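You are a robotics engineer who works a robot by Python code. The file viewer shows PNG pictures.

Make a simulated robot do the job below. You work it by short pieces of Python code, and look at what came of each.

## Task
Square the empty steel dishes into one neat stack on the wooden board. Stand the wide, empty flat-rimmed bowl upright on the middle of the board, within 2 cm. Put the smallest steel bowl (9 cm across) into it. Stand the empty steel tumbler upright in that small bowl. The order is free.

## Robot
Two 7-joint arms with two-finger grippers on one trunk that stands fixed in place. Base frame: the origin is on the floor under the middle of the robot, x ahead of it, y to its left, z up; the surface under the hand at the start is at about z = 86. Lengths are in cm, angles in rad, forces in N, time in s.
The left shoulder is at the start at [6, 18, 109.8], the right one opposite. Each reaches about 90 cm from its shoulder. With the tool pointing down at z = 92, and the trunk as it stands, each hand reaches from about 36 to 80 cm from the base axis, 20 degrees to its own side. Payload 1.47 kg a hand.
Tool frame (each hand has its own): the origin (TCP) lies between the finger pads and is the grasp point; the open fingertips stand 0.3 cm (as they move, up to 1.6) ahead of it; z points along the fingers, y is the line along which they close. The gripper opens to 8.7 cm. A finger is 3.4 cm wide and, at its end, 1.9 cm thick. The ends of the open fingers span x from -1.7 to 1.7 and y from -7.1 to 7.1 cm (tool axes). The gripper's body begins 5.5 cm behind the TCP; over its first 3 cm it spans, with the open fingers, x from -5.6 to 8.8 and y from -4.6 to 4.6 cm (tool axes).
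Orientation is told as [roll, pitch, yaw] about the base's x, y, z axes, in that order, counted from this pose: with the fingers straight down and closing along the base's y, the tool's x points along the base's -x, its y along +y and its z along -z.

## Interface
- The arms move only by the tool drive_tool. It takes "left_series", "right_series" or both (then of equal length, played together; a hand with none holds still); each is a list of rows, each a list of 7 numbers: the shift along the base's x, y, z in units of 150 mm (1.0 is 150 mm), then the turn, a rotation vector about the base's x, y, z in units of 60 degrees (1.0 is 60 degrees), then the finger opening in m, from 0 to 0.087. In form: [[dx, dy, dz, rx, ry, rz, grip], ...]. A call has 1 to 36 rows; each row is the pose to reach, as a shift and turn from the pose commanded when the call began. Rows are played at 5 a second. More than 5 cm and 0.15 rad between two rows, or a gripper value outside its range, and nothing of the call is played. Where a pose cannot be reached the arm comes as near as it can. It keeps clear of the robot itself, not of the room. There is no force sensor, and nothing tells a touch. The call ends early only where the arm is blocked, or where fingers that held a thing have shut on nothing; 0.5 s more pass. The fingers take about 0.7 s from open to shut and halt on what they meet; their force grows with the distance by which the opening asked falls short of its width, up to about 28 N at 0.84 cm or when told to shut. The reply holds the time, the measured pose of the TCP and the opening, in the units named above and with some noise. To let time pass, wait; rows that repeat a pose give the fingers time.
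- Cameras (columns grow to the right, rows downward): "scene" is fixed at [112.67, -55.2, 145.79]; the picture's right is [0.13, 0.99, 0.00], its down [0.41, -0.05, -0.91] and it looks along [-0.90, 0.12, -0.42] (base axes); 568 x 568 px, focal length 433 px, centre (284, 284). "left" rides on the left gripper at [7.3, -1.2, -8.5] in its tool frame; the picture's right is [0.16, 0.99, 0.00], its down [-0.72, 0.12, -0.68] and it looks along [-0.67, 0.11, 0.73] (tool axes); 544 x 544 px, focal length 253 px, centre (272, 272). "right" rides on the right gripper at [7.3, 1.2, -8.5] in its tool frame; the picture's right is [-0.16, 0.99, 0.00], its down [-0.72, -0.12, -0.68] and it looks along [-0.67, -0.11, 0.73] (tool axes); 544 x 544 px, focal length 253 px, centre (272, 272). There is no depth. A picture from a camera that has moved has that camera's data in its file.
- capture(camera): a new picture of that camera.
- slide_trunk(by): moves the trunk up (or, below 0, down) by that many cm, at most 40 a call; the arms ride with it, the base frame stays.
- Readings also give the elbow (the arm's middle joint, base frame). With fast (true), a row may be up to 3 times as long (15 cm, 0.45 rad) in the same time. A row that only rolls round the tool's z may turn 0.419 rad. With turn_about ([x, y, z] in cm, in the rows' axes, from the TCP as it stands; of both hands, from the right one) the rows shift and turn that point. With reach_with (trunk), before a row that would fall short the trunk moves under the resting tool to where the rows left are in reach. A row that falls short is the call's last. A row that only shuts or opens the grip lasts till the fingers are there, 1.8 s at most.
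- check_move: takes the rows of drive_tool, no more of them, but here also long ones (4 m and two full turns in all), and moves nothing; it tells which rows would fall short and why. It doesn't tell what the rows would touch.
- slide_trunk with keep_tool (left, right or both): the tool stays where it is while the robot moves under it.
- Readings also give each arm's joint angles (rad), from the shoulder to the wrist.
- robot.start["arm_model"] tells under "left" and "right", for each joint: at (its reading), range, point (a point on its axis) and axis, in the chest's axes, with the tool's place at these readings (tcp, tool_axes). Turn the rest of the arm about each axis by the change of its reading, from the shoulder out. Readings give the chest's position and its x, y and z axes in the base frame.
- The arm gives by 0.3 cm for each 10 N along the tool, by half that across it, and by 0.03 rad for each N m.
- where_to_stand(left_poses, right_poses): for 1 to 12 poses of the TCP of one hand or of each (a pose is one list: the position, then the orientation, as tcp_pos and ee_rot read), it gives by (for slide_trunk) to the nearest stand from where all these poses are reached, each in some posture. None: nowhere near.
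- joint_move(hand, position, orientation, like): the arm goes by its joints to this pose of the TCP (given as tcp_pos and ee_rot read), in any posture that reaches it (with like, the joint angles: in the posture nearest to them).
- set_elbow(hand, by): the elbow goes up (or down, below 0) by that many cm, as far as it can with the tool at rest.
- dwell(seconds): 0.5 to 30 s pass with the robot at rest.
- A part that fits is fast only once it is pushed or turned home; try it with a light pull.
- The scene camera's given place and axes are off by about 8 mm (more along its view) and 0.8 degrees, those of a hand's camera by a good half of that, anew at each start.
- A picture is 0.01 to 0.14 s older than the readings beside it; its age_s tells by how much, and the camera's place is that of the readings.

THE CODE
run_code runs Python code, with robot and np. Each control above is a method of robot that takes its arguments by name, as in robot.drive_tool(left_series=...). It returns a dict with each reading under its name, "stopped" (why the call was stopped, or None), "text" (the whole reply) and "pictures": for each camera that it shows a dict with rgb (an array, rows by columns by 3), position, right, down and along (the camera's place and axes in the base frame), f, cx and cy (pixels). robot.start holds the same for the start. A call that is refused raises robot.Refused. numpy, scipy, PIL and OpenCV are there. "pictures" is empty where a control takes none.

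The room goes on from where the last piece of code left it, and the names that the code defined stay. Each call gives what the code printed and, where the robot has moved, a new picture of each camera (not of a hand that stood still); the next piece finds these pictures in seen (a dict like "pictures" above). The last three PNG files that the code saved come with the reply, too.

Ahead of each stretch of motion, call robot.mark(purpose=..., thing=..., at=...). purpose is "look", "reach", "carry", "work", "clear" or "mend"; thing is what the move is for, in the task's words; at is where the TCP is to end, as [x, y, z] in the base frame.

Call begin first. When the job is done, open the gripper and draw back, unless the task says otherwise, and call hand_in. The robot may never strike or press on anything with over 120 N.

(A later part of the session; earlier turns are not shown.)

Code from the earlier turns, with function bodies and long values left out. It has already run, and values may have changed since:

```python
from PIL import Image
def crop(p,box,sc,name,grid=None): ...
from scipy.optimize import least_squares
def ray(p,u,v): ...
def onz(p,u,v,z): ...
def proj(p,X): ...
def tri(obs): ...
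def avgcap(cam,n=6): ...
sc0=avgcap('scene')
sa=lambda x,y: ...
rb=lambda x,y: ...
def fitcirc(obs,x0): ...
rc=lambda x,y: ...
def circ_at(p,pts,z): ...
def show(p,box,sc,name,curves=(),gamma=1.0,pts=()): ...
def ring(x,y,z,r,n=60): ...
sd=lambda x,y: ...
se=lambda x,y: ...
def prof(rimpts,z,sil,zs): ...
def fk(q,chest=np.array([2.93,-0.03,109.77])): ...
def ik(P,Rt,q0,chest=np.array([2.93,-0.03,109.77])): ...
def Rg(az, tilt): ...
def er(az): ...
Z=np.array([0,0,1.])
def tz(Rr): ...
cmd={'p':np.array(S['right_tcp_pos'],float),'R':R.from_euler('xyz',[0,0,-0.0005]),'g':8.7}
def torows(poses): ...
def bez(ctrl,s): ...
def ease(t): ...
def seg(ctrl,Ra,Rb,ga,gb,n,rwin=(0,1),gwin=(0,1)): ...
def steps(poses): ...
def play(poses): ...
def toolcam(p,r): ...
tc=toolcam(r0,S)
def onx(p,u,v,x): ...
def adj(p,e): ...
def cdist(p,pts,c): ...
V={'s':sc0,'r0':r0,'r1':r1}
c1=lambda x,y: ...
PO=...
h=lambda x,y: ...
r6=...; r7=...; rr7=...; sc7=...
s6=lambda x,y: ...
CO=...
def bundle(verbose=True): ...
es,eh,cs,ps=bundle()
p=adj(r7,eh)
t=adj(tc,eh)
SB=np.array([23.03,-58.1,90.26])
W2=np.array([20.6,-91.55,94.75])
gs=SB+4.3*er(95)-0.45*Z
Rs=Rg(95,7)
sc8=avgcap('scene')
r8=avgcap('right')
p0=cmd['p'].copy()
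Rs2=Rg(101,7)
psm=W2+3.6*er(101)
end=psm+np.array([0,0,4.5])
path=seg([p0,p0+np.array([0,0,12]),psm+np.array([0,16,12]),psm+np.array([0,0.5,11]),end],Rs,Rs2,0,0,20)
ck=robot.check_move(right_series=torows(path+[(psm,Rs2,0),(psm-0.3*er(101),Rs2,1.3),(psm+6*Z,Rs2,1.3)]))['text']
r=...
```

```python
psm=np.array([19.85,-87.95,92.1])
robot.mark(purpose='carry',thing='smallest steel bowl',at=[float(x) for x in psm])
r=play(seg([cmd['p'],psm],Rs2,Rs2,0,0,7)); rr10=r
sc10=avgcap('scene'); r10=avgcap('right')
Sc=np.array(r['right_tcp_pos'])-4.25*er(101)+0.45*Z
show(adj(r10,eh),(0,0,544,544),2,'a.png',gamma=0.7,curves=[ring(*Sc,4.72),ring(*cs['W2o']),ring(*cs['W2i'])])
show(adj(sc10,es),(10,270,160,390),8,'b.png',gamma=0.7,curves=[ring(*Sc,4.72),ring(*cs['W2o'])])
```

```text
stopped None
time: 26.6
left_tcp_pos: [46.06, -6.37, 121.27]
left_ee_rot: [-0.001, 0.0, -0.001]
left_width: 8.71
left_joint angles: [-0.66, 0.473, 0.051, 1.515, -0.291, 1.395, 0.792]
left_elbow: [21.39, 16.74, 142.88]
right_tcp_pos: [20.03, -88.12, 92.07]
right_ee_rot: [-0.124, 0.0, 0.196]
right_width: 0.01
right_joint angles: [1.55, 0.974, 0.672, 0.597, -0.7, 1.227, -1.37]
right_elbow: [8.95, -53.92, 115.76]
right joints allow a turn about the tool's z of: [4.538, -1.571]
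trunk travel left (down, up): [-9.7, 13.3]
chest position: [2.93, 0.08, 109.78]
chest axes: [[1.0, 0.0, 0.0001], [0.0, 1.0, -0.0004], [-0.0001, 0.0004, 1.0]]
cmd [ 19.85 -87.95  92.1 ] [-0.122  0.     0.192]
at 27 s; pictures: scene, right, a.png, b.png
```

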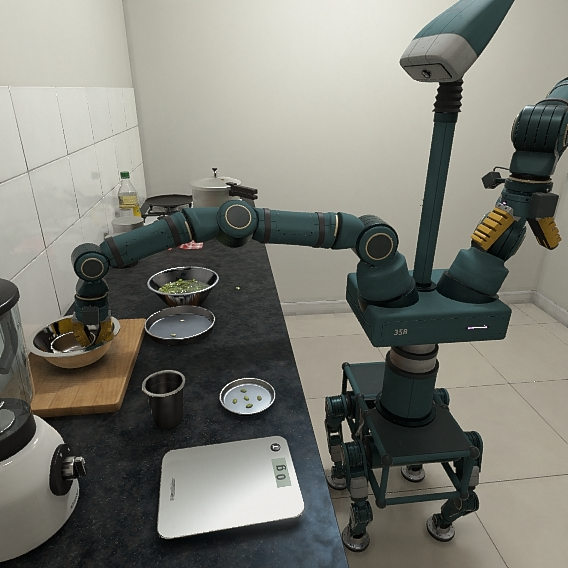

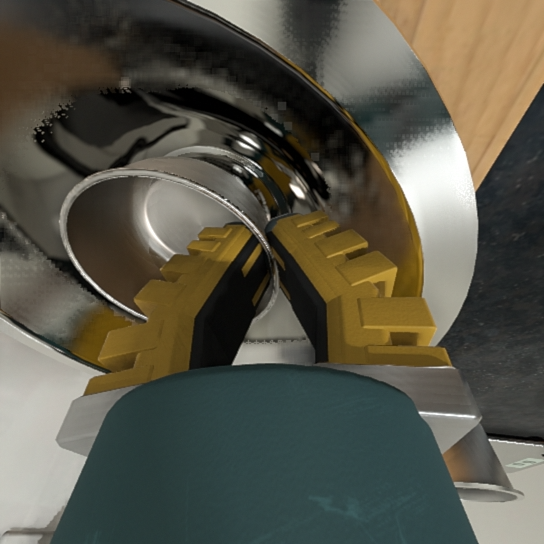

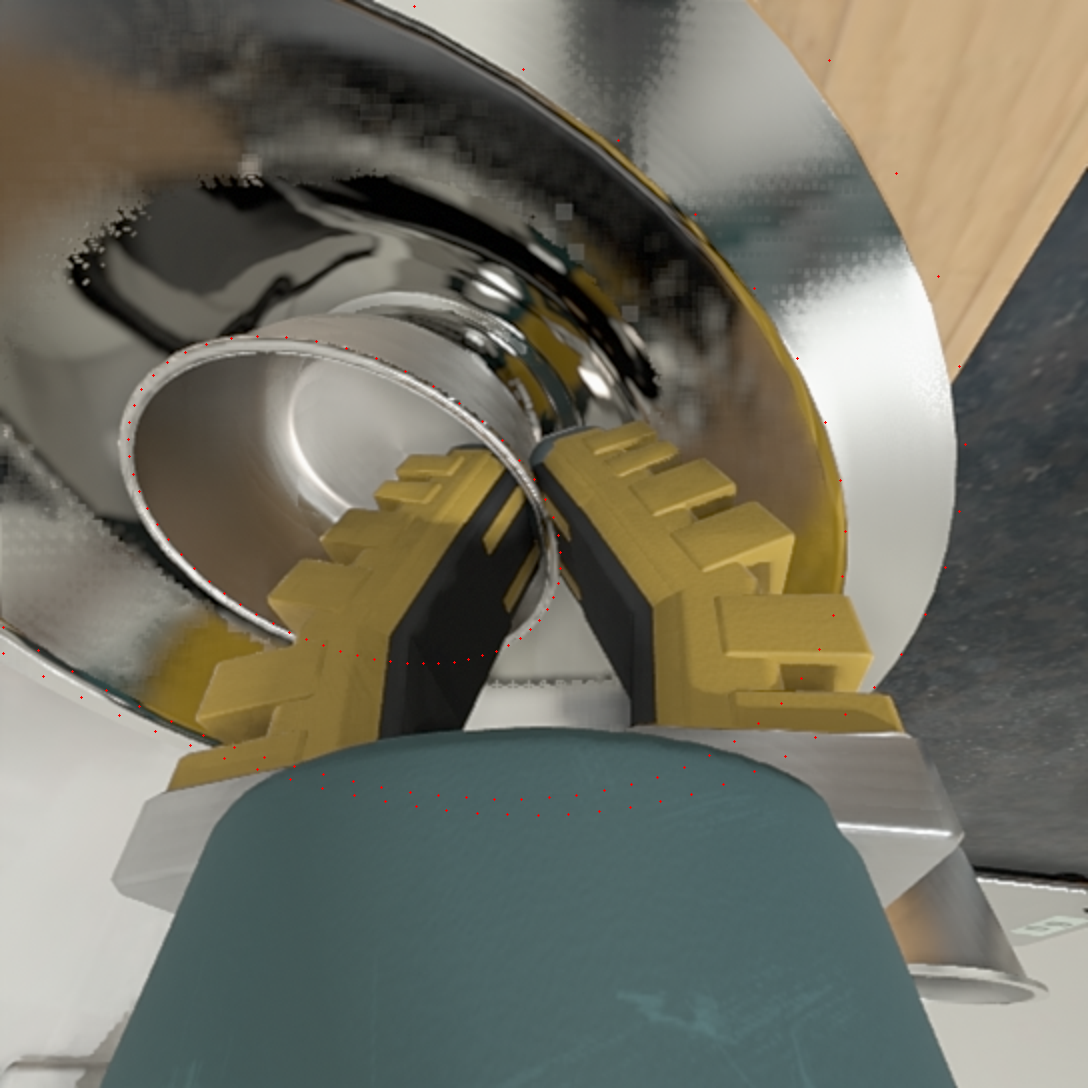

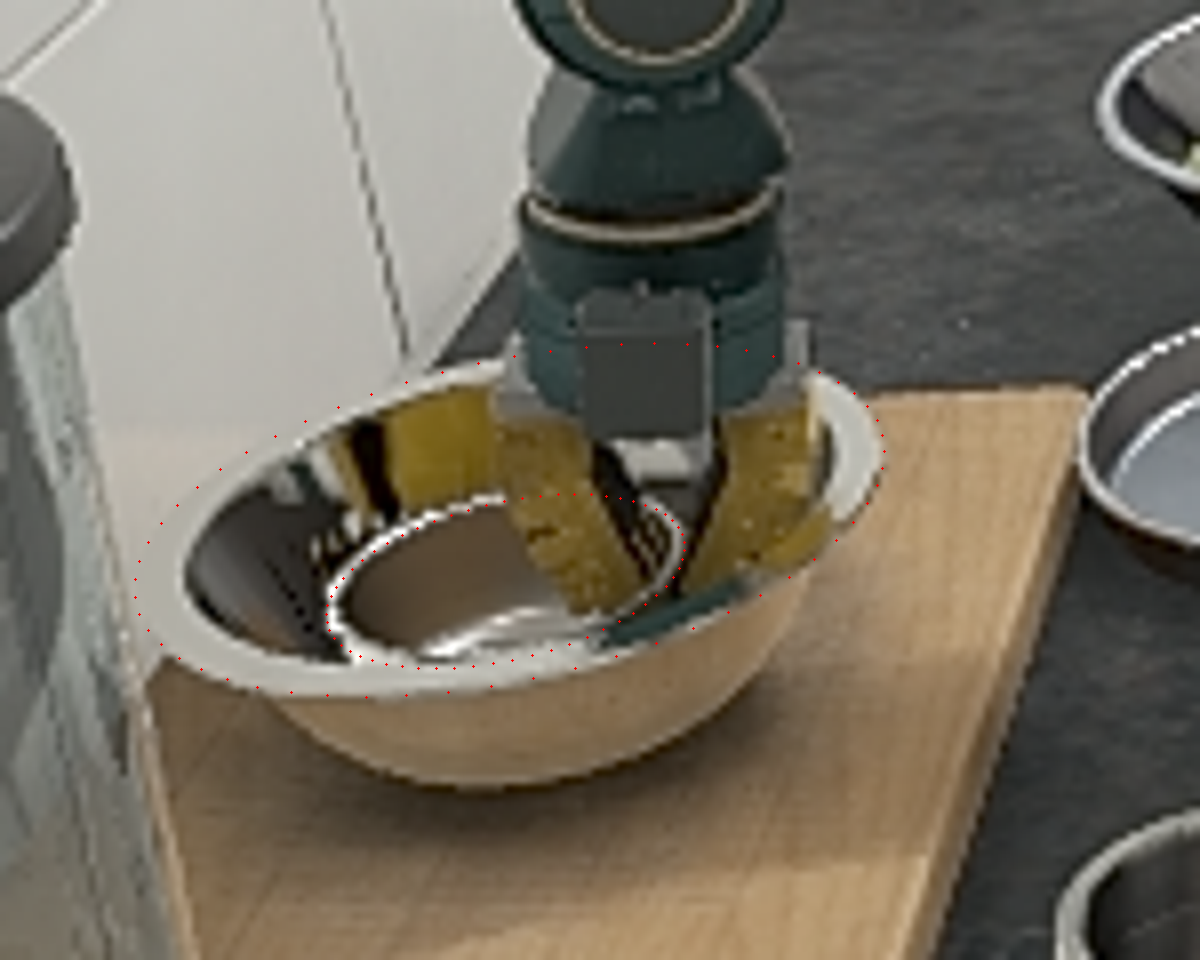

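```python
out=psm+0.9*er(101)+8*Z
robot.mark(purpose='clear',thing='smallest steel bowl',at=[float(x) for x in out])
path=[(psm,Rs2,1.3)]+seg([psm,out],Rs2,Rs2,1.3,3.2,6)
r=play(path); rr11=r
sc11=avgcap('scene'); r11=avgcap('right')
TB=np.array([42.42,-68.91,95.25])
gt=TB+3.15*er(101)-1.9*Z; Rt_=Rg(101,12)
if r['stopped'] is None:
    robot.mark(purpose='reach',thing='empty steel tumbler',at=[float(x) for x in gt])
    pre=gt+6.5*Z+1.2*er(101)
    path=seg([out,(out+pre)/2+5*Z,pre],Rs2,Rt_,3.2,3.2,11)
    print(steps(path))
    r=play(path); rr12=r
    sc12=avgcap('scene'); r12=avgcap('right')
    show(adj(r12,eh),(0,0,544,544),2,'a.png',gamma=0.7,curves=[ring(*cs['To']),ring(*cs['Ti'])])
    show(adj(sc12,es),(10,280,210,440),6,'b.png',gamma=0.7,curves=[ring(*Sc,4.72),ring(*cs['W2o'])])
    show(adj(r11,eh),(0,0,544,544),2,'c.png',gamma=0.7,curves=[ring(*Sc,4.72),ring(*cs['W2o']),ring(*cs['W2i'])])
```

```text
stopped None
time: 29.8
left_tcp_pos: [46.07, -6.41, 121.27]
left_ee_rot: [-0.001, 0.0, -0.001]
left_width: 8.71
left_joint angles: [-0.66, 0.473, 0.051, 1.515, -0.291, 1.395, 0.792]
left_elbow: [21.39, 16.74, 142.88]
right_tcp_pos: [19.68, -87.03, 100.25]
right_ee_rot: [-0.126, 0.0, 0.197]
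right_width: 3.35
right_joint angles: [1.573, 0.831, 0.679, 0.656, -0.651, 1.307, -1.367]
right_elbow: [8.35, -53.01, 120.98]
right joints allow a turn about the tool's z of: [4.538, -1.745]
trunk travel left (down, up): [-9.7, 13.3]
chest position: [2.94, 0.04, 109.77]
chest axes: [[1.0, 0.0, 0.0], [0.0, 1.0, 0.0], [0.0, 0.0, 1.0]]
cmd [ 19.68 -87.07 100.1 ] [-0.122  0.     0.192]
(np.float64(4.26), np.float64(0.012))
stopped None
time: 32.5
left_tcp_pos: [46.08, -6.41, 121.26]
left_ee_rot: [-0.001, 0.0, -0.001]
left_width: 8.71
left_joint angles: [-0.66, 0.471, 0.049, 1.515, -0.291, 1.395, 0.792]
left_elbow: [21.39, 16.74, 142.88]
right_tcp_pos: [41.73, -64.68, 99.68]
right_ee_rot: [-0.213, 0.003, 0.19]
right_width: 3.35
right_joint angles: [1.285, 0.497, 0.67, 1.522, -0.869, 0.953, -0.508]
right_elbow: [14.01, -45.77, 132.18]
right joints allow a turn about the tool's z of: [4.712, -2.618]
trunk travel left (down, up): [-9.7, 13.3]
chest position: [2.94, 0.03, 109.77]
chest axes: [[1.0, 0.0001, 0.0], [-0.0001, 1.0, 0.0001], [0.0, -0.0001, 1.0]]
cmd [ 41.59 -64.64  99.85] [-0.209 -0.     0.192]
at 32 s; pictures: scene, right, a.png, b.png, c.png
```

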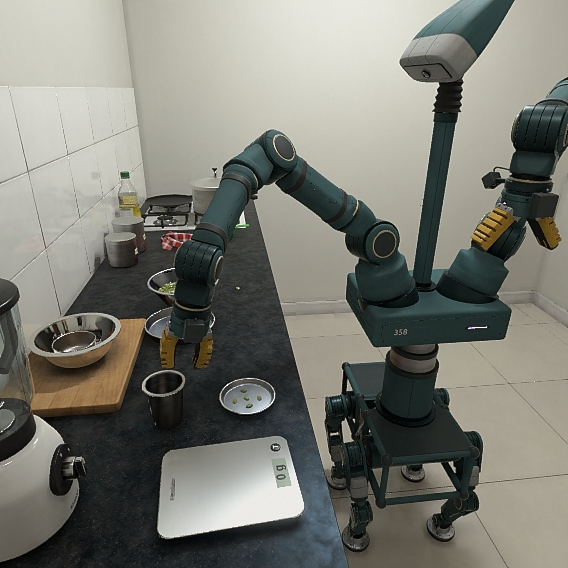

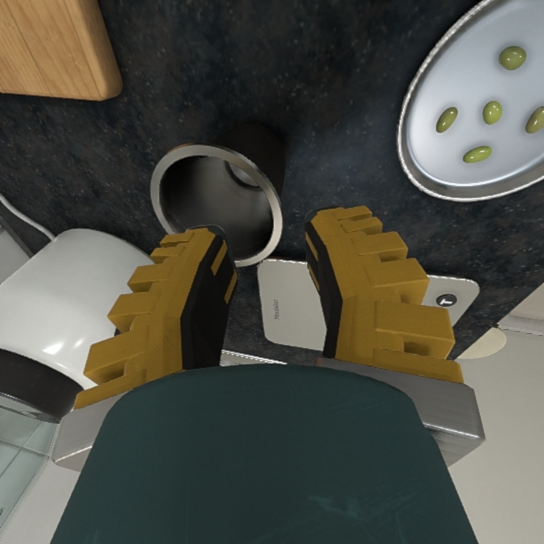

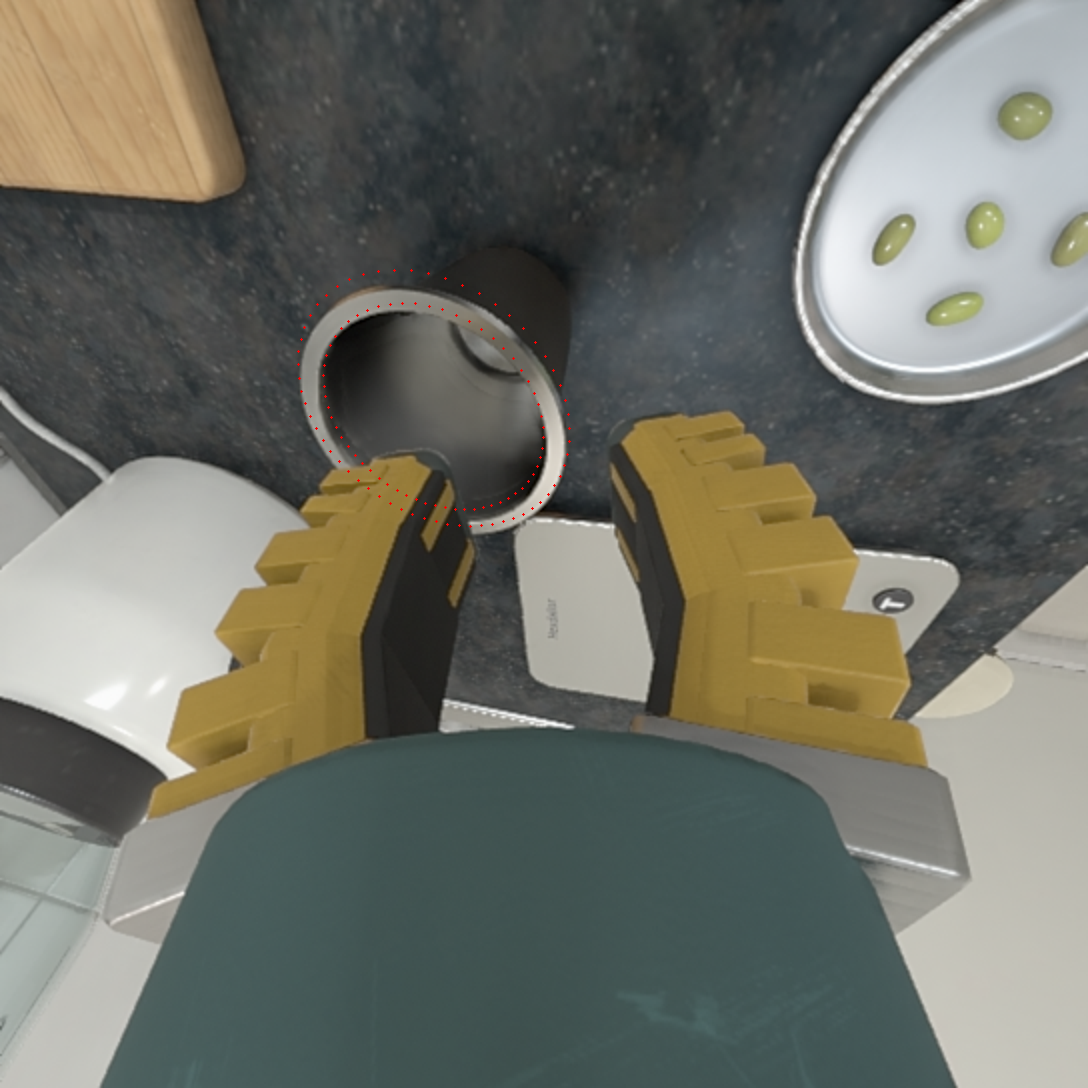

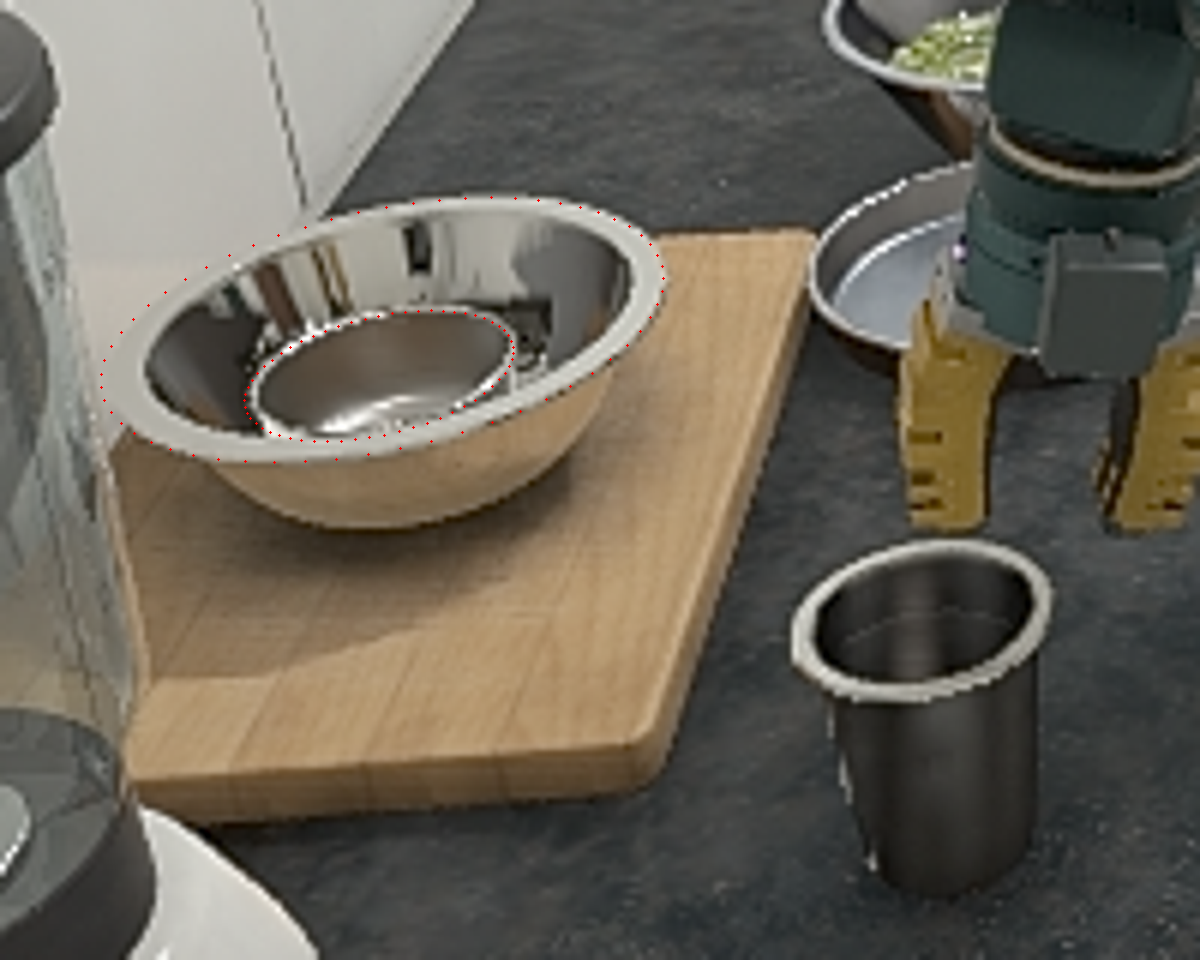

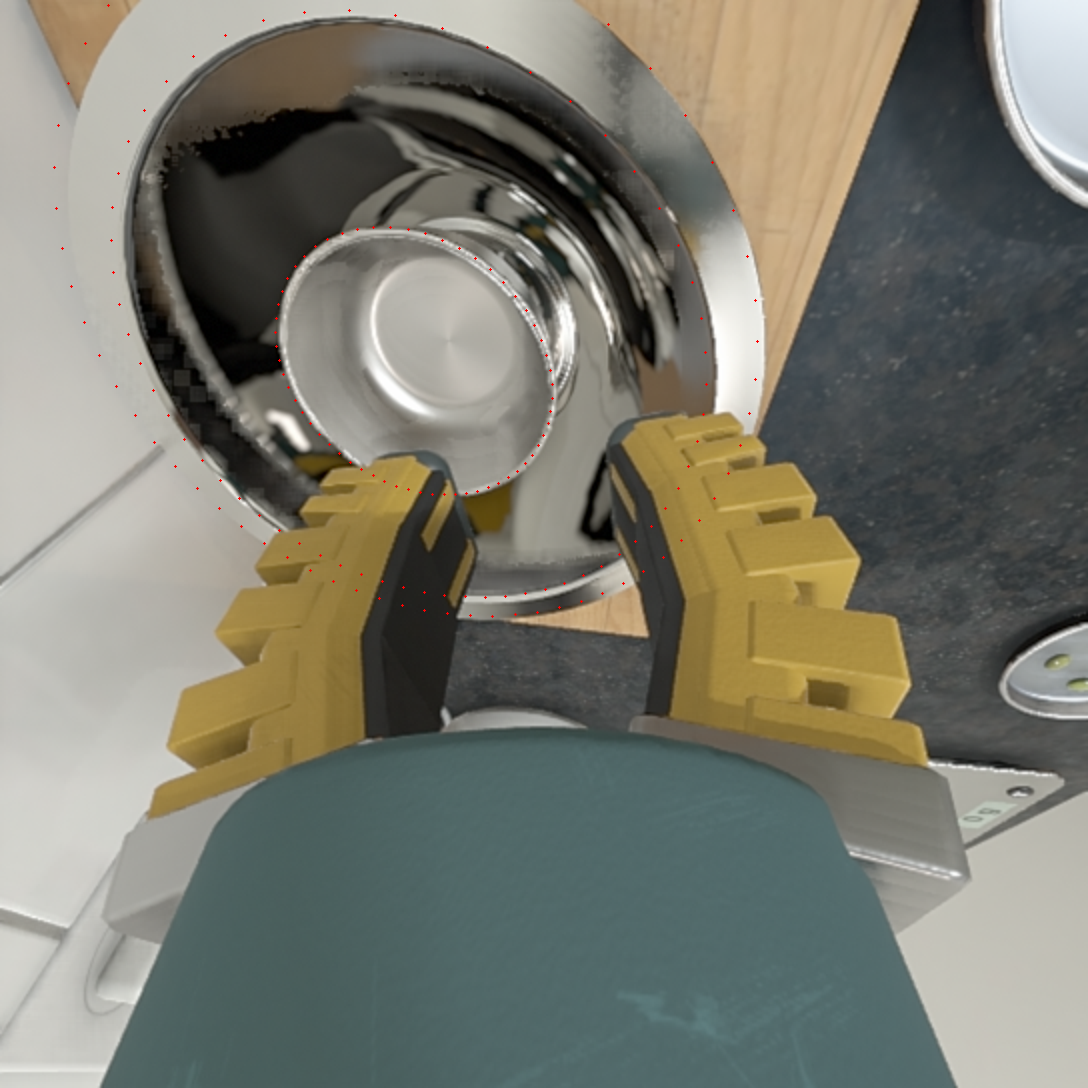

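```python
V['r12']=r12
CO+=[('r12','To',[h(*t) for t in [(300,380),(325,315),(400,289),(480,310),(540,365),(567,440),(550,498),(490,531),(325,455)]]),
     ('r12','Ti',[h(*t) for t in [(320,385),(345,328),(400,311),(465,327),(520,372),(546,445),(530,493),(480,513)]])]
PO['card'].append(('r12',h(985,225))); PO['btn'].append(('r12',h(893,601)))
es,eh,cs,ps=bundle()
c,e=circ_at(adj(r12,eh),CO[-2][2],cs['To'][2]); print(c,e)
TB=np.array([c[0],c[1],cs['To'][2]])
assert np.linalg.norm(TB-[42.7,-68.9,95.2])<0.6
gt=TB+3.15*er(101)-1.85*Z+np.array([-0.1,0.05,0.05])
robot.mark(purpose='reach',thing='empty steel tumbler',at=[float(x) for x in gt])
r=play(seg([cmd['p'],gt],Rt_,Rt_,3.2,3.2,7)+[(gt,Rt_,0)]); rr13=r
sc13=avgcap('scene'); r13=avgcap('right')
show(adj(r13,eh),(0,80,480,400),2.5,'a.png',gamma=0.6,curves=[ring(*cs['To']),ring(*TB[:2],86.2,2.45)])
show(adj(sc13,es),(125,330,215,440),10,'b.png',gamma=0.6,curves=[ring(*cs['To']),ring(*TB[:2],86.2,2.45)])
```

```text
es [-0.221 -0.425  0.242  0.008  0.    -0.01 ] eh [ 0.145 -0.138  0.542  0.003 -0.003  0.007] rms 0.75 max 3.5
{'Wo': array([  1.77, -51.62,  92.58,   9.82]), 'Wi': array([  1.77, -51.62,  92.58,   8.55]), 'S': array([ 22.95, -58.12,  90.14,   4.77]), 'To': array([ 42.59, -68.97,  95.21,   4.04]), 'Ti': array([ 42.59, -68.97,  95.21,   3.42]), 'W2o': array([ 20.48, -91.64,  94.66,   9.82]), 'W2i': array([ 20.48, -91.64,  94.66,   8.55])}
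{'bFR': array([  2.77, -79.12,  88.03]), 'bNR': array([ 38.91, -78.88,  88.12]), 'bean1': array([  2.3 , -69.76,  86.66]), 'bean2': array([ 10.14, -71.39,  86.69]), 'card': array([ 38.07, -53.42,  86.57]), 'btn': array([ 53.81, -48.96,  87.96]), 'bFL': array([   3.07, -104.16,   88.29]), 'sbot': array([ 22.97, -58.17,  85.85])}
[ 42.68 -69.01   4.07] 0.08
stopped None
time: 34.9
left_tcp_pos: [46.07, -6.42, 121.26]
left_ee_rot: [-0.001, 0.0, -0.001]
left_width: 8.71
left_joint angles: [-0.66, 0.471, 0.051, 1.513, -0.291, 1.396, 0.792]
left_elbow: [21.39, 17.0, 143.08]
right_tcp_pos: [41.9, -65.97, 93.44]
right_ee_rot: [-0.211, 0.001, 0.192]
right_width: 0.02
right_joint angles: [1.271, 0.62, 0.628, 1.494, -0.962, 0.88, -0.461]
right_elbow: [15.39, -48.08, 128.51]
right joints allow a turn about the tool's z of: [4.712, -2.618]
trunk travel left (down, up): [-9.7, 13.3]
chest position: [2.9, -0.13, 109.64]
chest axes: [[1.0, 0.0, 0.0], [0.0, 1.0, 0.0001], [0.0, -0.0001, 1.0]]
cmd [ 41.98 -65.87  93.41] [-0.209  0.     0.192]
at 35 s; pictures: scene, right, a.png, b.png
```

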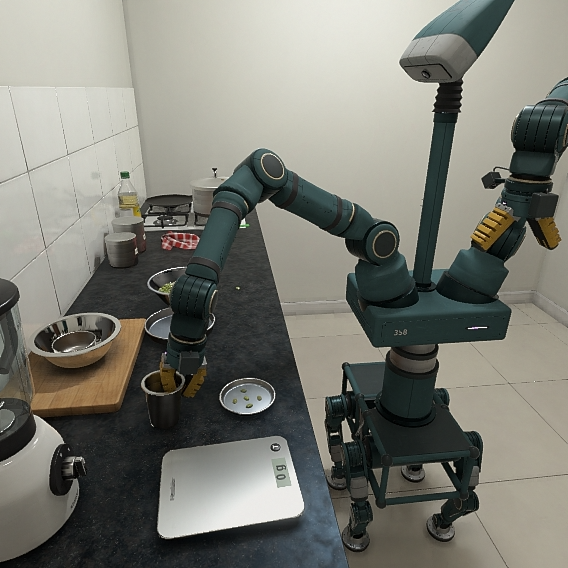

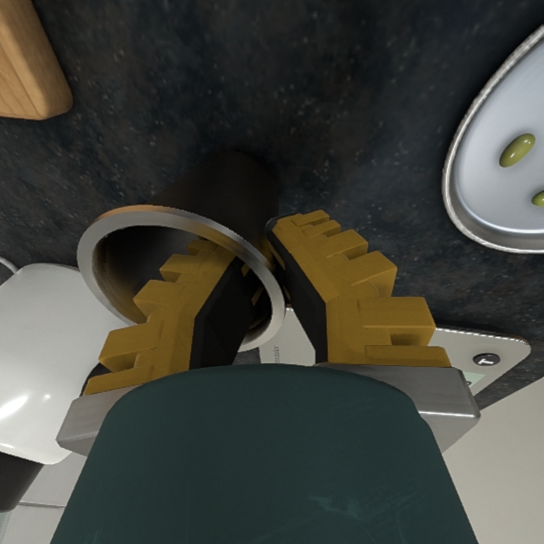

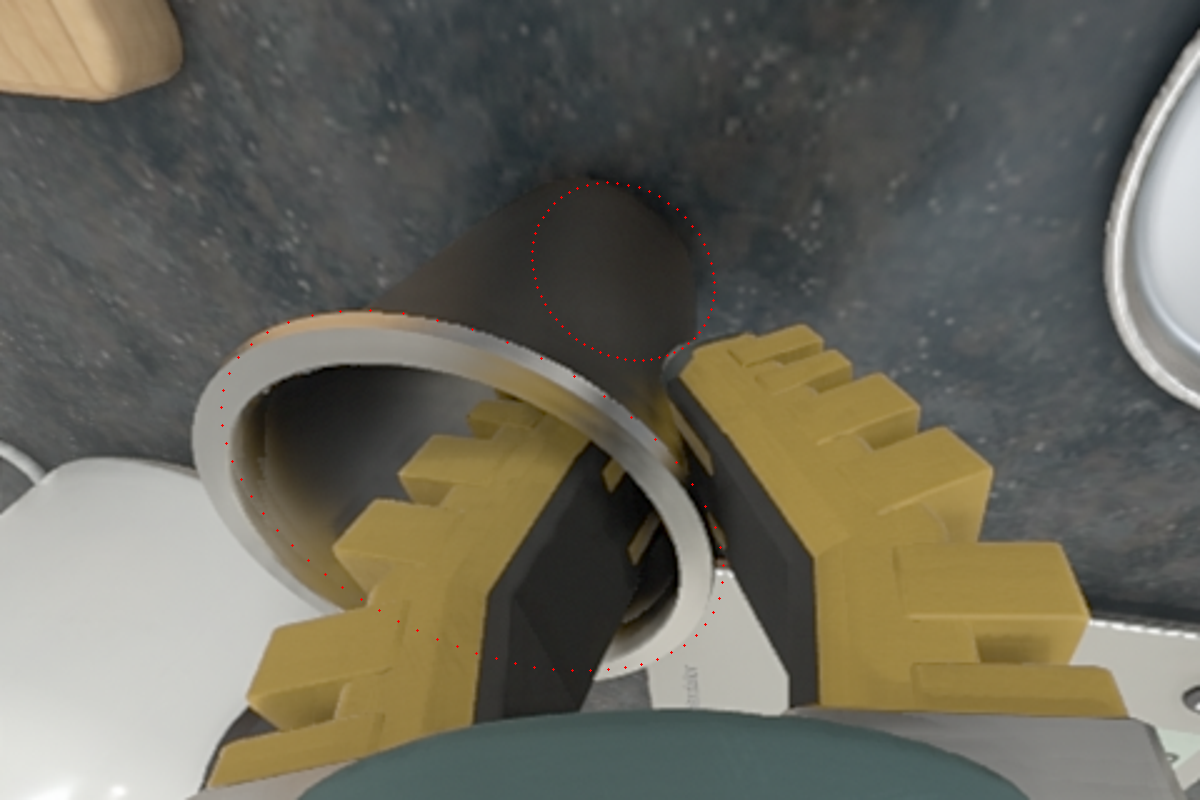

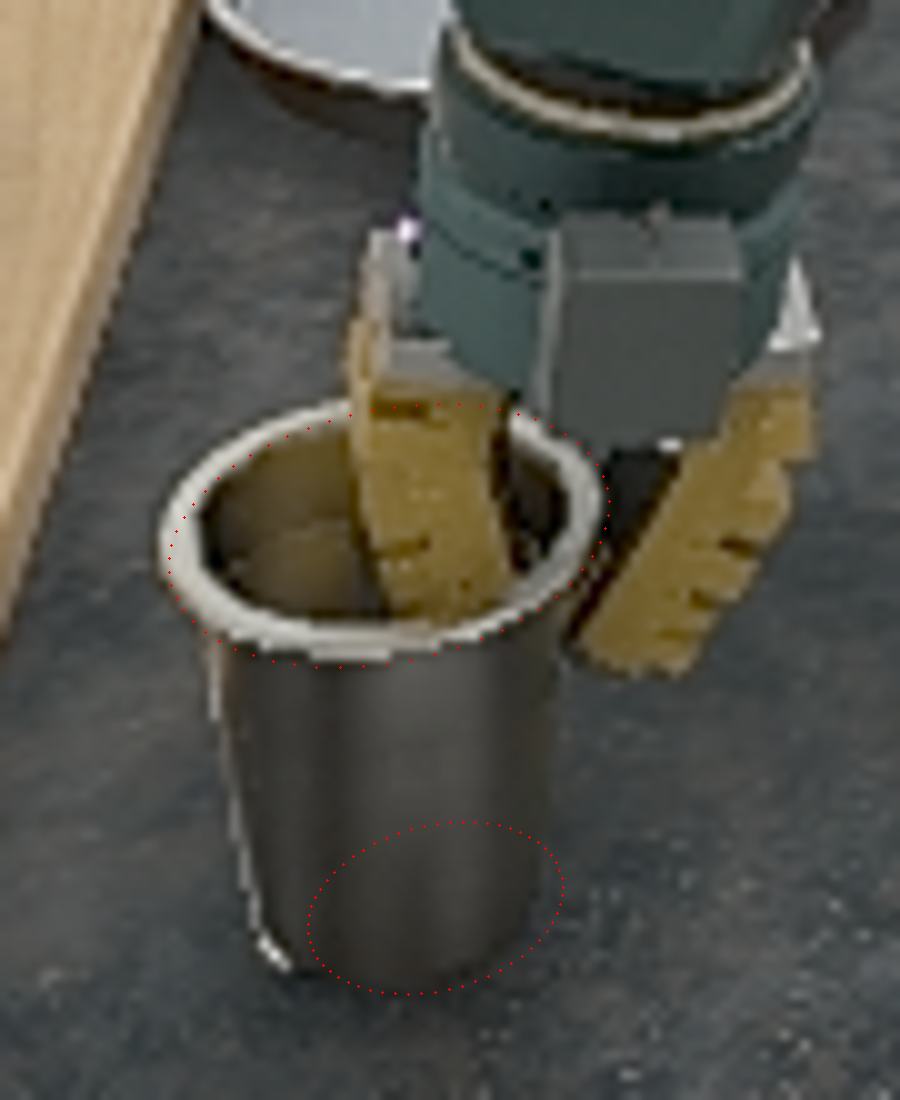

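```python
S2,e=circ_at(adj(r11,eh),[h(*t) for t in [(279,335),(305,260),(390,227),(480,256),(535,320),(556,390),(535,460),(470,496),(305,415)]],92.4); print(S2,e)
print(circ_at(adj(sc12,es),[(10+x/6,280+y/6) for x,y in [(249,398),(300,337),(440,303),(505,320),(518,350),(480,392),(270,434)]],92.4))
p0=cmd['p'].copy()
pt=np.array([S2[0],S2[1],95.75])+3.4*er(101)
end=pt+5.0*Z
path=seg([p0,p0+np.array([0,0,16]),pt+np.array([12,11,12]),pt+np.array([0.3,0.5,13]),end],Rt_,Rt_,0,0,20)
print(steps(path)); print(np.array([np.r_[a[0],np.linalg.norm((a[0]-3.6*er(101)-W2)[:2]),a[0][2]-7.4] for a in path]).round(1))
ck=robot.check_move(right_series=torows(path+[(pt,Rg(101,9),0)]))['text']; print(ck)
ok=all((a[0][2]-7.4>96.0) or not (5.3<np.linalg.norm((a[0]-3.6*er(101)-W2)[:2])<13.5) for a in path)
print(ok)
if 'every row' in ck and ok:
    robot.mark(purpose='carry',thing='empty steel tumbler',at=[float(x) for x in pt])
    r=play(path); rr14=r
    sc14=avgcap('scene'); r14=avgcap('right')
    Tc=np.array(r['right_tcp_pos'])-3.2*er(101)+1.8*Z
    cv=[ring(*Tc,4.05),ring(*(Tc-9*Z),2.45),ring(S2[0],S2[1],92.4,4.75)]
    show(adj(r14,eh),(0,60,480,400),2.5,'a.png',gamma=0.6,curves=cv)
    show(adj(sc14,es),(10,260,150,380),9,'b.png',gamma=0.6,curves=cv)
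```

```text
[ 20.8  -92.22   4.78] 0.06
(array([ 20.3 , -92.45,   4.87]), np.float64(0.26))
(np.float64(3.51), np.float64(0.0))
[[ 42.  -65.9  93.9  31.3  86.5]
 [ 41.9 -65.9  95.1  31.2  87.7]
 [ 41.8 -66.1  96.9  30.9  89.5]
 [ 41.4 -66.6  99.   30.3  91.6]
 [ 40.7 -67.4 101.1  29.2  93.7]
 [ 39.6 -68.7 103.   27.6  95.6]
 [ 38.  -70.4 104.6  25.3  97.2]
 [ 36.1 -72.5 105.9  22.4  98.5]
 [ 33.9 -74.9 106.7  19.2  99.3]
 [ 31.5 -77.4 107.1  15.7  99.7]
 [ 29.1 -80.  107.1  12.2  99.7]
 [ 26.8 -82.3 106.9   9.   99.5]
 [ 24.8 -84.3 106.3   6.1  98.9]
 [ 23.1 -86.  105.5   3.8  98.1]
 [ 21.8 -87.2 104.6   2.   97.2]
 [ 21.  -88.1 103.5   1.   96.1]
 [ 20.5 -88.5 102.5   0.8  95.1]
 [ 20.2 -88.8 101.6   0.8  94.2]
 [ 20.2 -88.9 101.    0.9  93.6]
 [ 20.2 -88.9 100.8   0.9  93.4]]
every row is in reach
True
stopped None
time: 39.3
left_tcp_pos: [46.06, -6.4, 121.27]
left_ee_rot: [-0.001, 0.0, -0.001]
left_width: 8.71
left_joint angles: [-0.66, 0.473, 0.051, 1.515, -0.291, 1.396, 0.792]
left_elbow: [21.39, 17.0, 143.08]
right_tcp_pos: [20.15, -88.88, 100.6]
right_ee_rot: [-0.211, 0.001, 0.192]
right_width: 0.02
right_joint angles: [1.559, 0.843, 0.681, 0.618, -0.677, 1.246, -1.367]
right_elbow: [8.92, -52.73, 120.77]
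right joints allow a turn about the tool's z of: [4.538, -1.745]
trunk travel left (down, up): [-9.7, 13.3]
chest position: [2.89, -0.12, 109.67]
chest axes: [[1.0, 0.0, 0.0001], [0.0, 1.0, 0.0], [-0.0001, 0.0, 1.0]]
cmd [ 20.15 -88.88 100.75] [-0.209  0.     0.192]
at 39 s; pictures: scene, right, a.png, b.png
```

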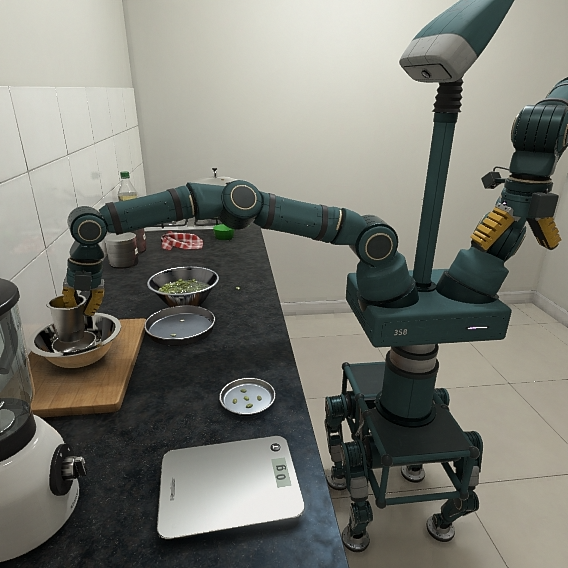

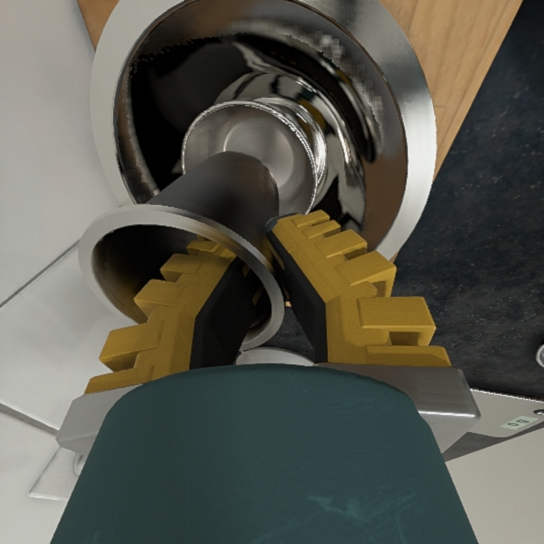

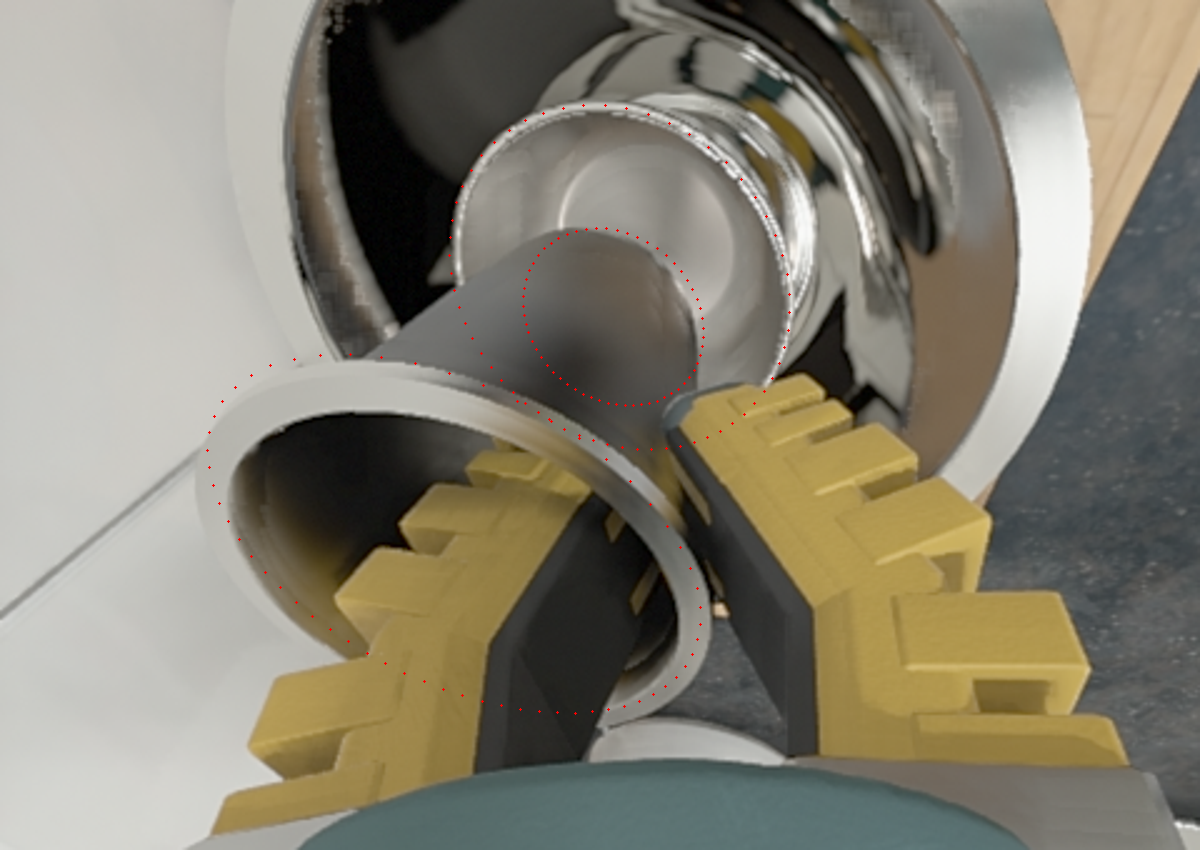

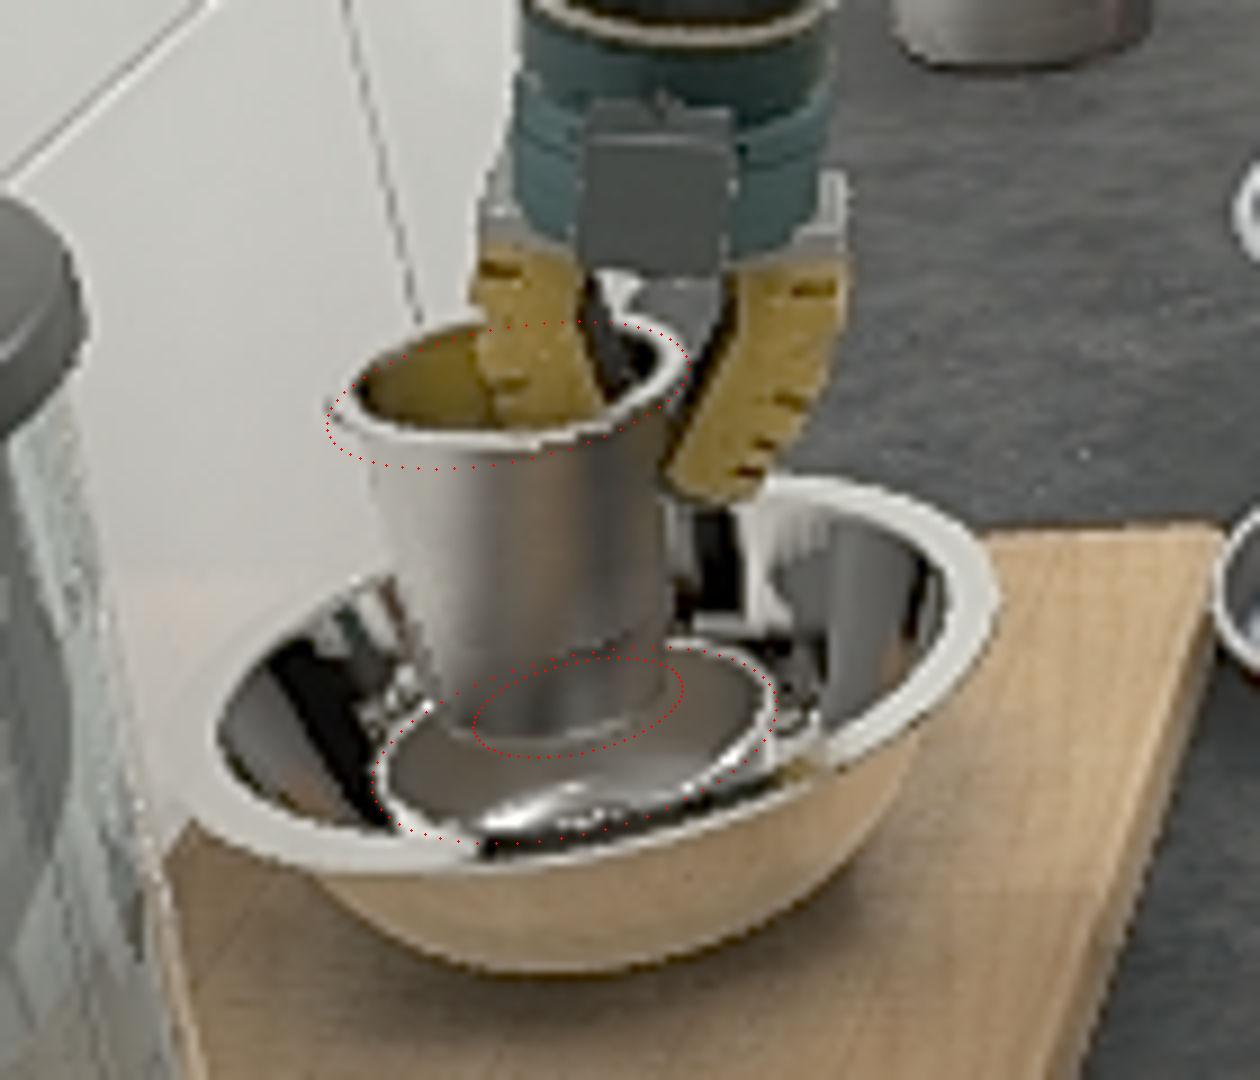

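```python
Rt2=Rg(101,9.5); pt=np.array([S2[0],S2[1],95.85])+3.25*er(101)
robot.mark(purpose='carry',thing='empty steel tumbler',at=[float(x) for x in pt])
r=play(seg([cmd['p'],pt],Rt_,Rt2,0,0,8,rwin=(0,0.7))); rr15=r
sc15=avgcap('scene'); r15=avgcap('right')
Tc=np.array([S2[0],S2[1],97.65])
cv=[ring(*Tc,4.05),ring(*(Tc-9*Z),2.45),ring(S2[0],S2[1],92.4,4.75)]
show(adj(r15,eh),(0,60,480,400),2.5,'a.png',gamma=0.6,curves=cv)
show(adj(sc15,es),(10,260,150,380),9,'b.png',gamma=0.6,curves=cv)
```

```text
stopped None
time: 41.1
left_tcp_pos: [46.05, -6.37, 121.28]
left_ee_rot: [-0.001, 0.0, -0.001]
left_width: 8.71
left_joint angles: [-0.66, 0.473, 0.051, 1.515, -0.291, 1.396, 0.792]
left_elbow: [21.39, 17.0, 143.08]
right_tcp_pos: [20.4, -89.13, 95.93]
right_ee_rot: [-0.167, 0.004, 0.194]
right_width: 0.02
right_joint angles: [1.518, 0.948, 0.651, 0.522, -0.682, 1.264, -1.395]
right_elbow: [9.62, -53.96, 116.72]
right joints allow a turn about the tool's z of: [4.538, -1.571]
trunk travel left (down, up): [-9.7, 13.3]
chest position: [2.89, -0.09, 109.68]
chest axes: [[1.0, 0.0, 0.0001], [0.0, 1.0, -0.0003], [-0.0001, 0.0003, 1.0]]
cmd [ 20.18 -89.03  95.85] [-0.166  0.     0.192]
at 43 s; pictures: scene, right, a.png, b.png
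```

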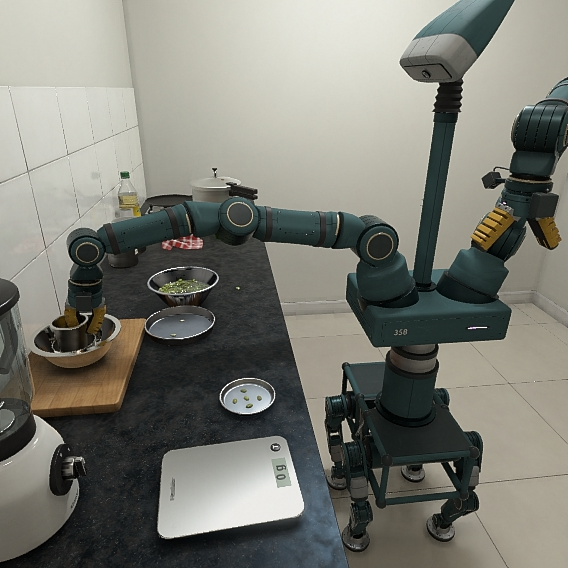

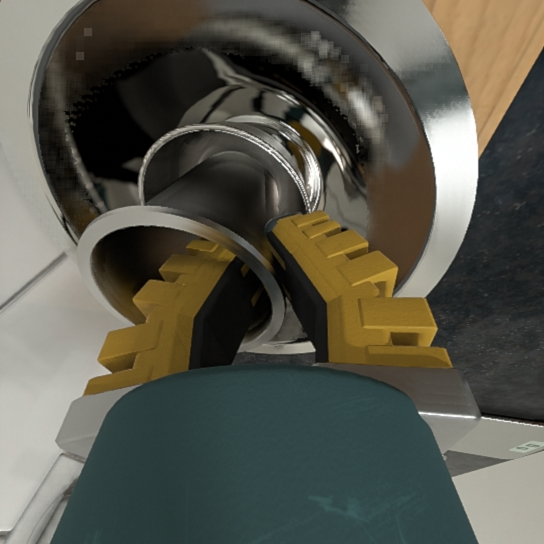

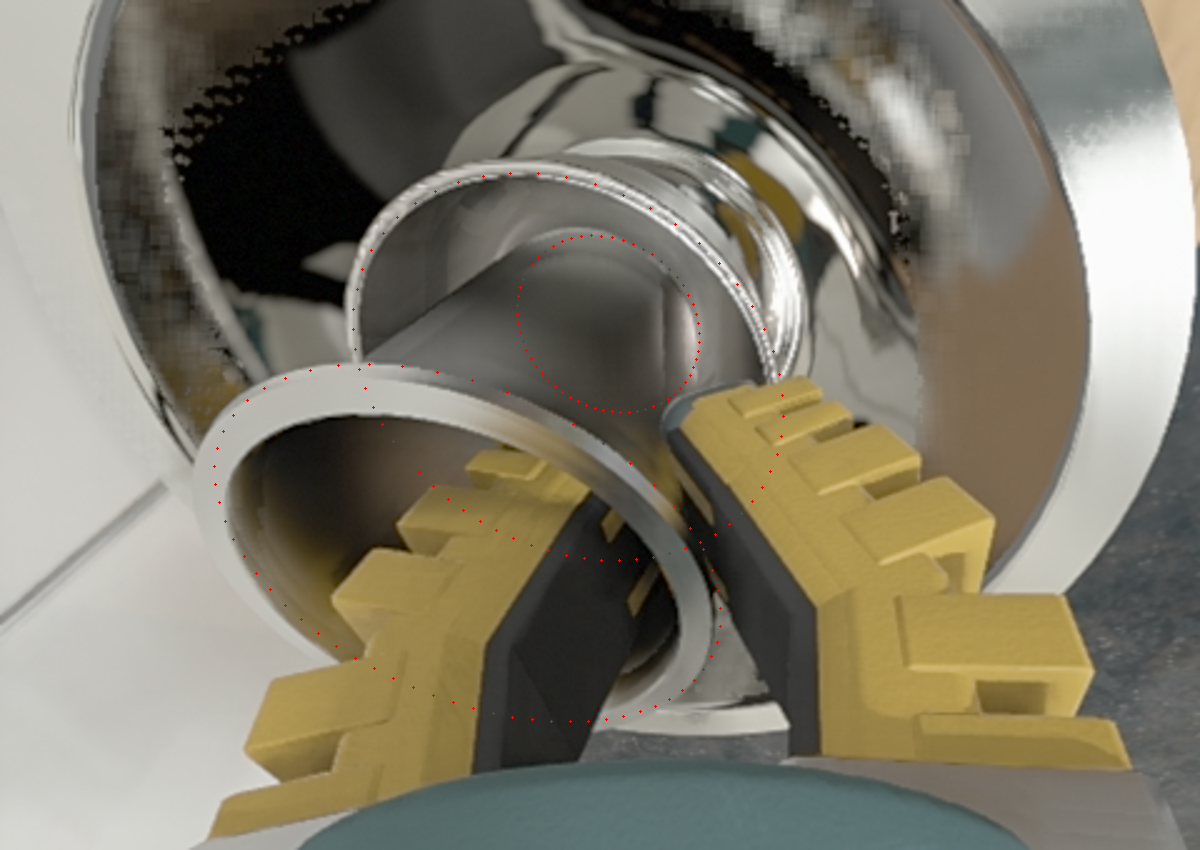

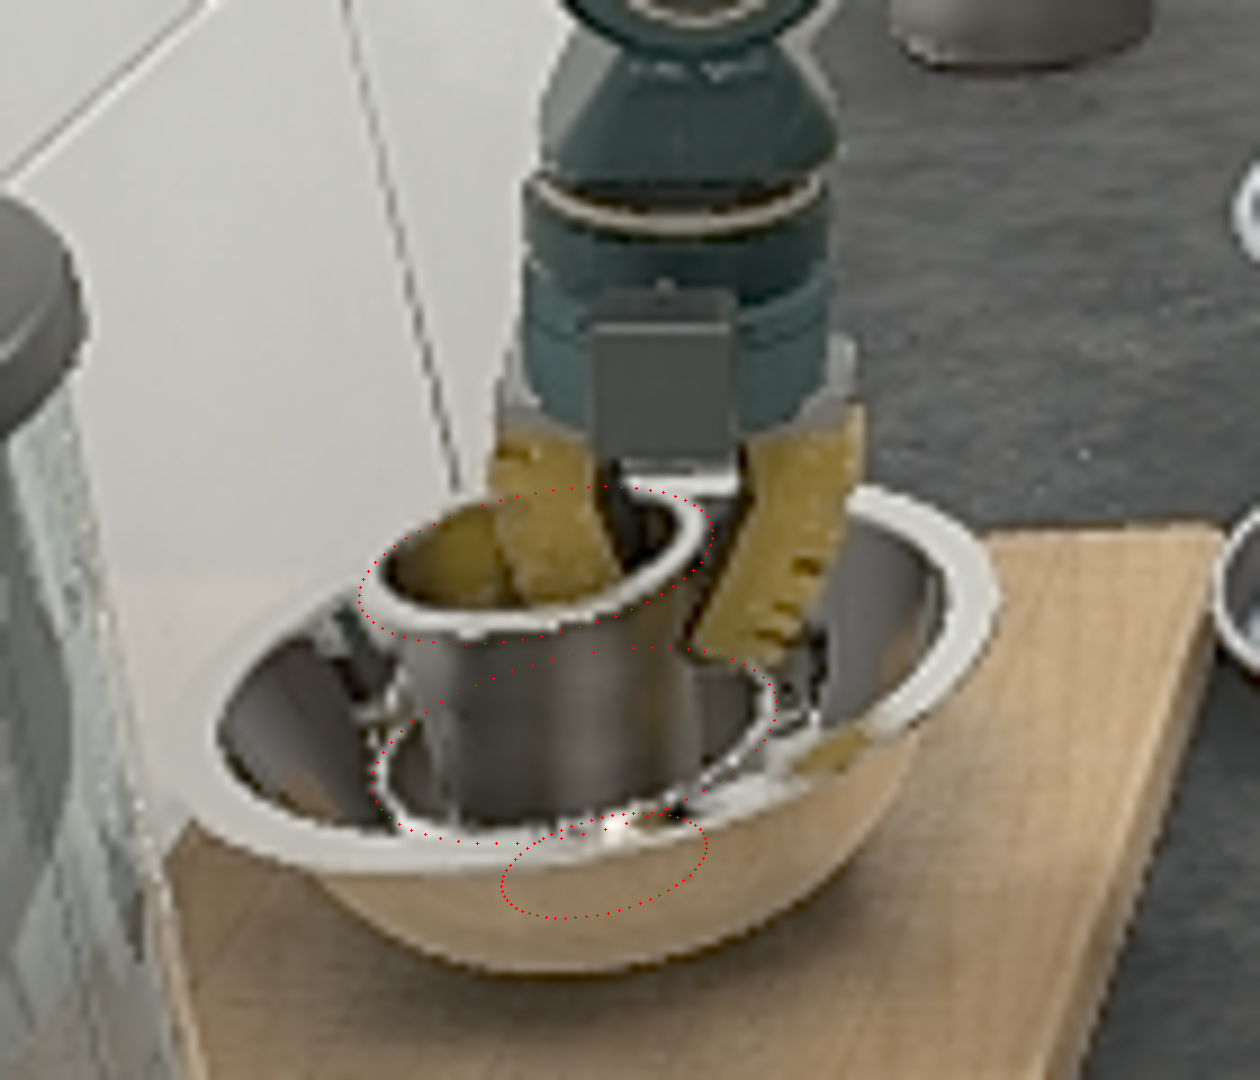

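```python
out=pt+1.4*er(101)+7*Z
fin=pt+20*er(101)+14*Z
robot.mark(purpose='clear',thing='empty steel tumbler',at=[float(x) for x in fin])
path=[(pt,Rt2,3.2)]+seg([pt,pt+0.8*er(101)+8*Z,pt+1.5*er(101)+13*Z,fin],Rt2,Rt2,3.2,8.7,15,gwin=(0.45,0.9))
print(steps(path)); print(np.array([[(a[0]-pt)@er(101),(a[0]-pt)[2],a[2]] for a in path]).round(2))
r=play(path); rr16=r
sc16=avgcap('scene'); r16=avgcap('right')
show(adj(sc16,es),(0,280,170,430),7,'b.png',gamma=0.7,curves=[ring(*cs['W2o']),ring(*Tc,4.05)])
show(adj(r16,eh),(0,0,544,544),2,'a.png',gamma=0.7,curves=[ring(*cs['W2o']),ring(*Tc,4.05)])
d=np.abs(sc16['rgb']-sc0['rgb']).mean(2); Image.fromarray(np.clip(d*4,0,255).astype(np.uint8)).resize((1136,1136)).save('c.png')
```

```text
(np.float64(3.01), np.float64(0.0))
[[ 0.    0.    3.2 ]
 [ 0.03  0.3   3.2 ]
 [ 0.12  1.14  3.2 ]
 [ 0.27  2.4   3.2 ]
 [ 0.51  3.93  3.2 ]
 [ 0.91  5.6   3.2 ]
 [ 1.59  7.29  3.2 ]
 [ 2.65  8.89  3.4 ]
 [ 4.21 10.31  4.22]
 [ 6.3  11.5   5.03]
 [ 8.89 12.43  5.85]
 [11.81 13.11  6.66]
 [14.79 13.56  7.48]
 [17.43 13.83  8.29]
 [19.3  13.96  8.7 ]
 [20.   14.    8.7 ]]
stopped None
time: 47.7
left_tcp_pos: [46.08, -6.4, 121.26]
left_ee_rot: [-0.001, 0.0, -0.001]
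left_width: 8.71
left_joint angles: [-0.66, 0.473, 0.049, 1.515, -0.291, 1.396, 0.792]
left_elbow: [21.39, 17.0, 143.08]
right_tcp_pos: [16.32, -69.32, 109.92]
right_ee_rot: [-0.166, 0.005, 0.191]
right_width: 8.72
right_joint angles: [1.957, 0.091, 0.684, 1.656, -0.209, 0.92, -1.401]
right_elbow: [5.82, -36.42, 141.52]
right joints allow a turn about the tool's z of: [4.363, -1.571]
trunk travel left (down, up): [-9.7, 13.3]
chest position: [2.91, -0.11, 109.68]
chest axes: [[1.0, 0.0, -0.0001], [0.0, 1.0, -0.0001], [0.0001, 0.0001, 1.0]]
cmd [ 16.36 -69.4  109.85] [-0.166  0.     0.192]
at 48 s; pictures: scene, right, b.png, a.png, c.png
```

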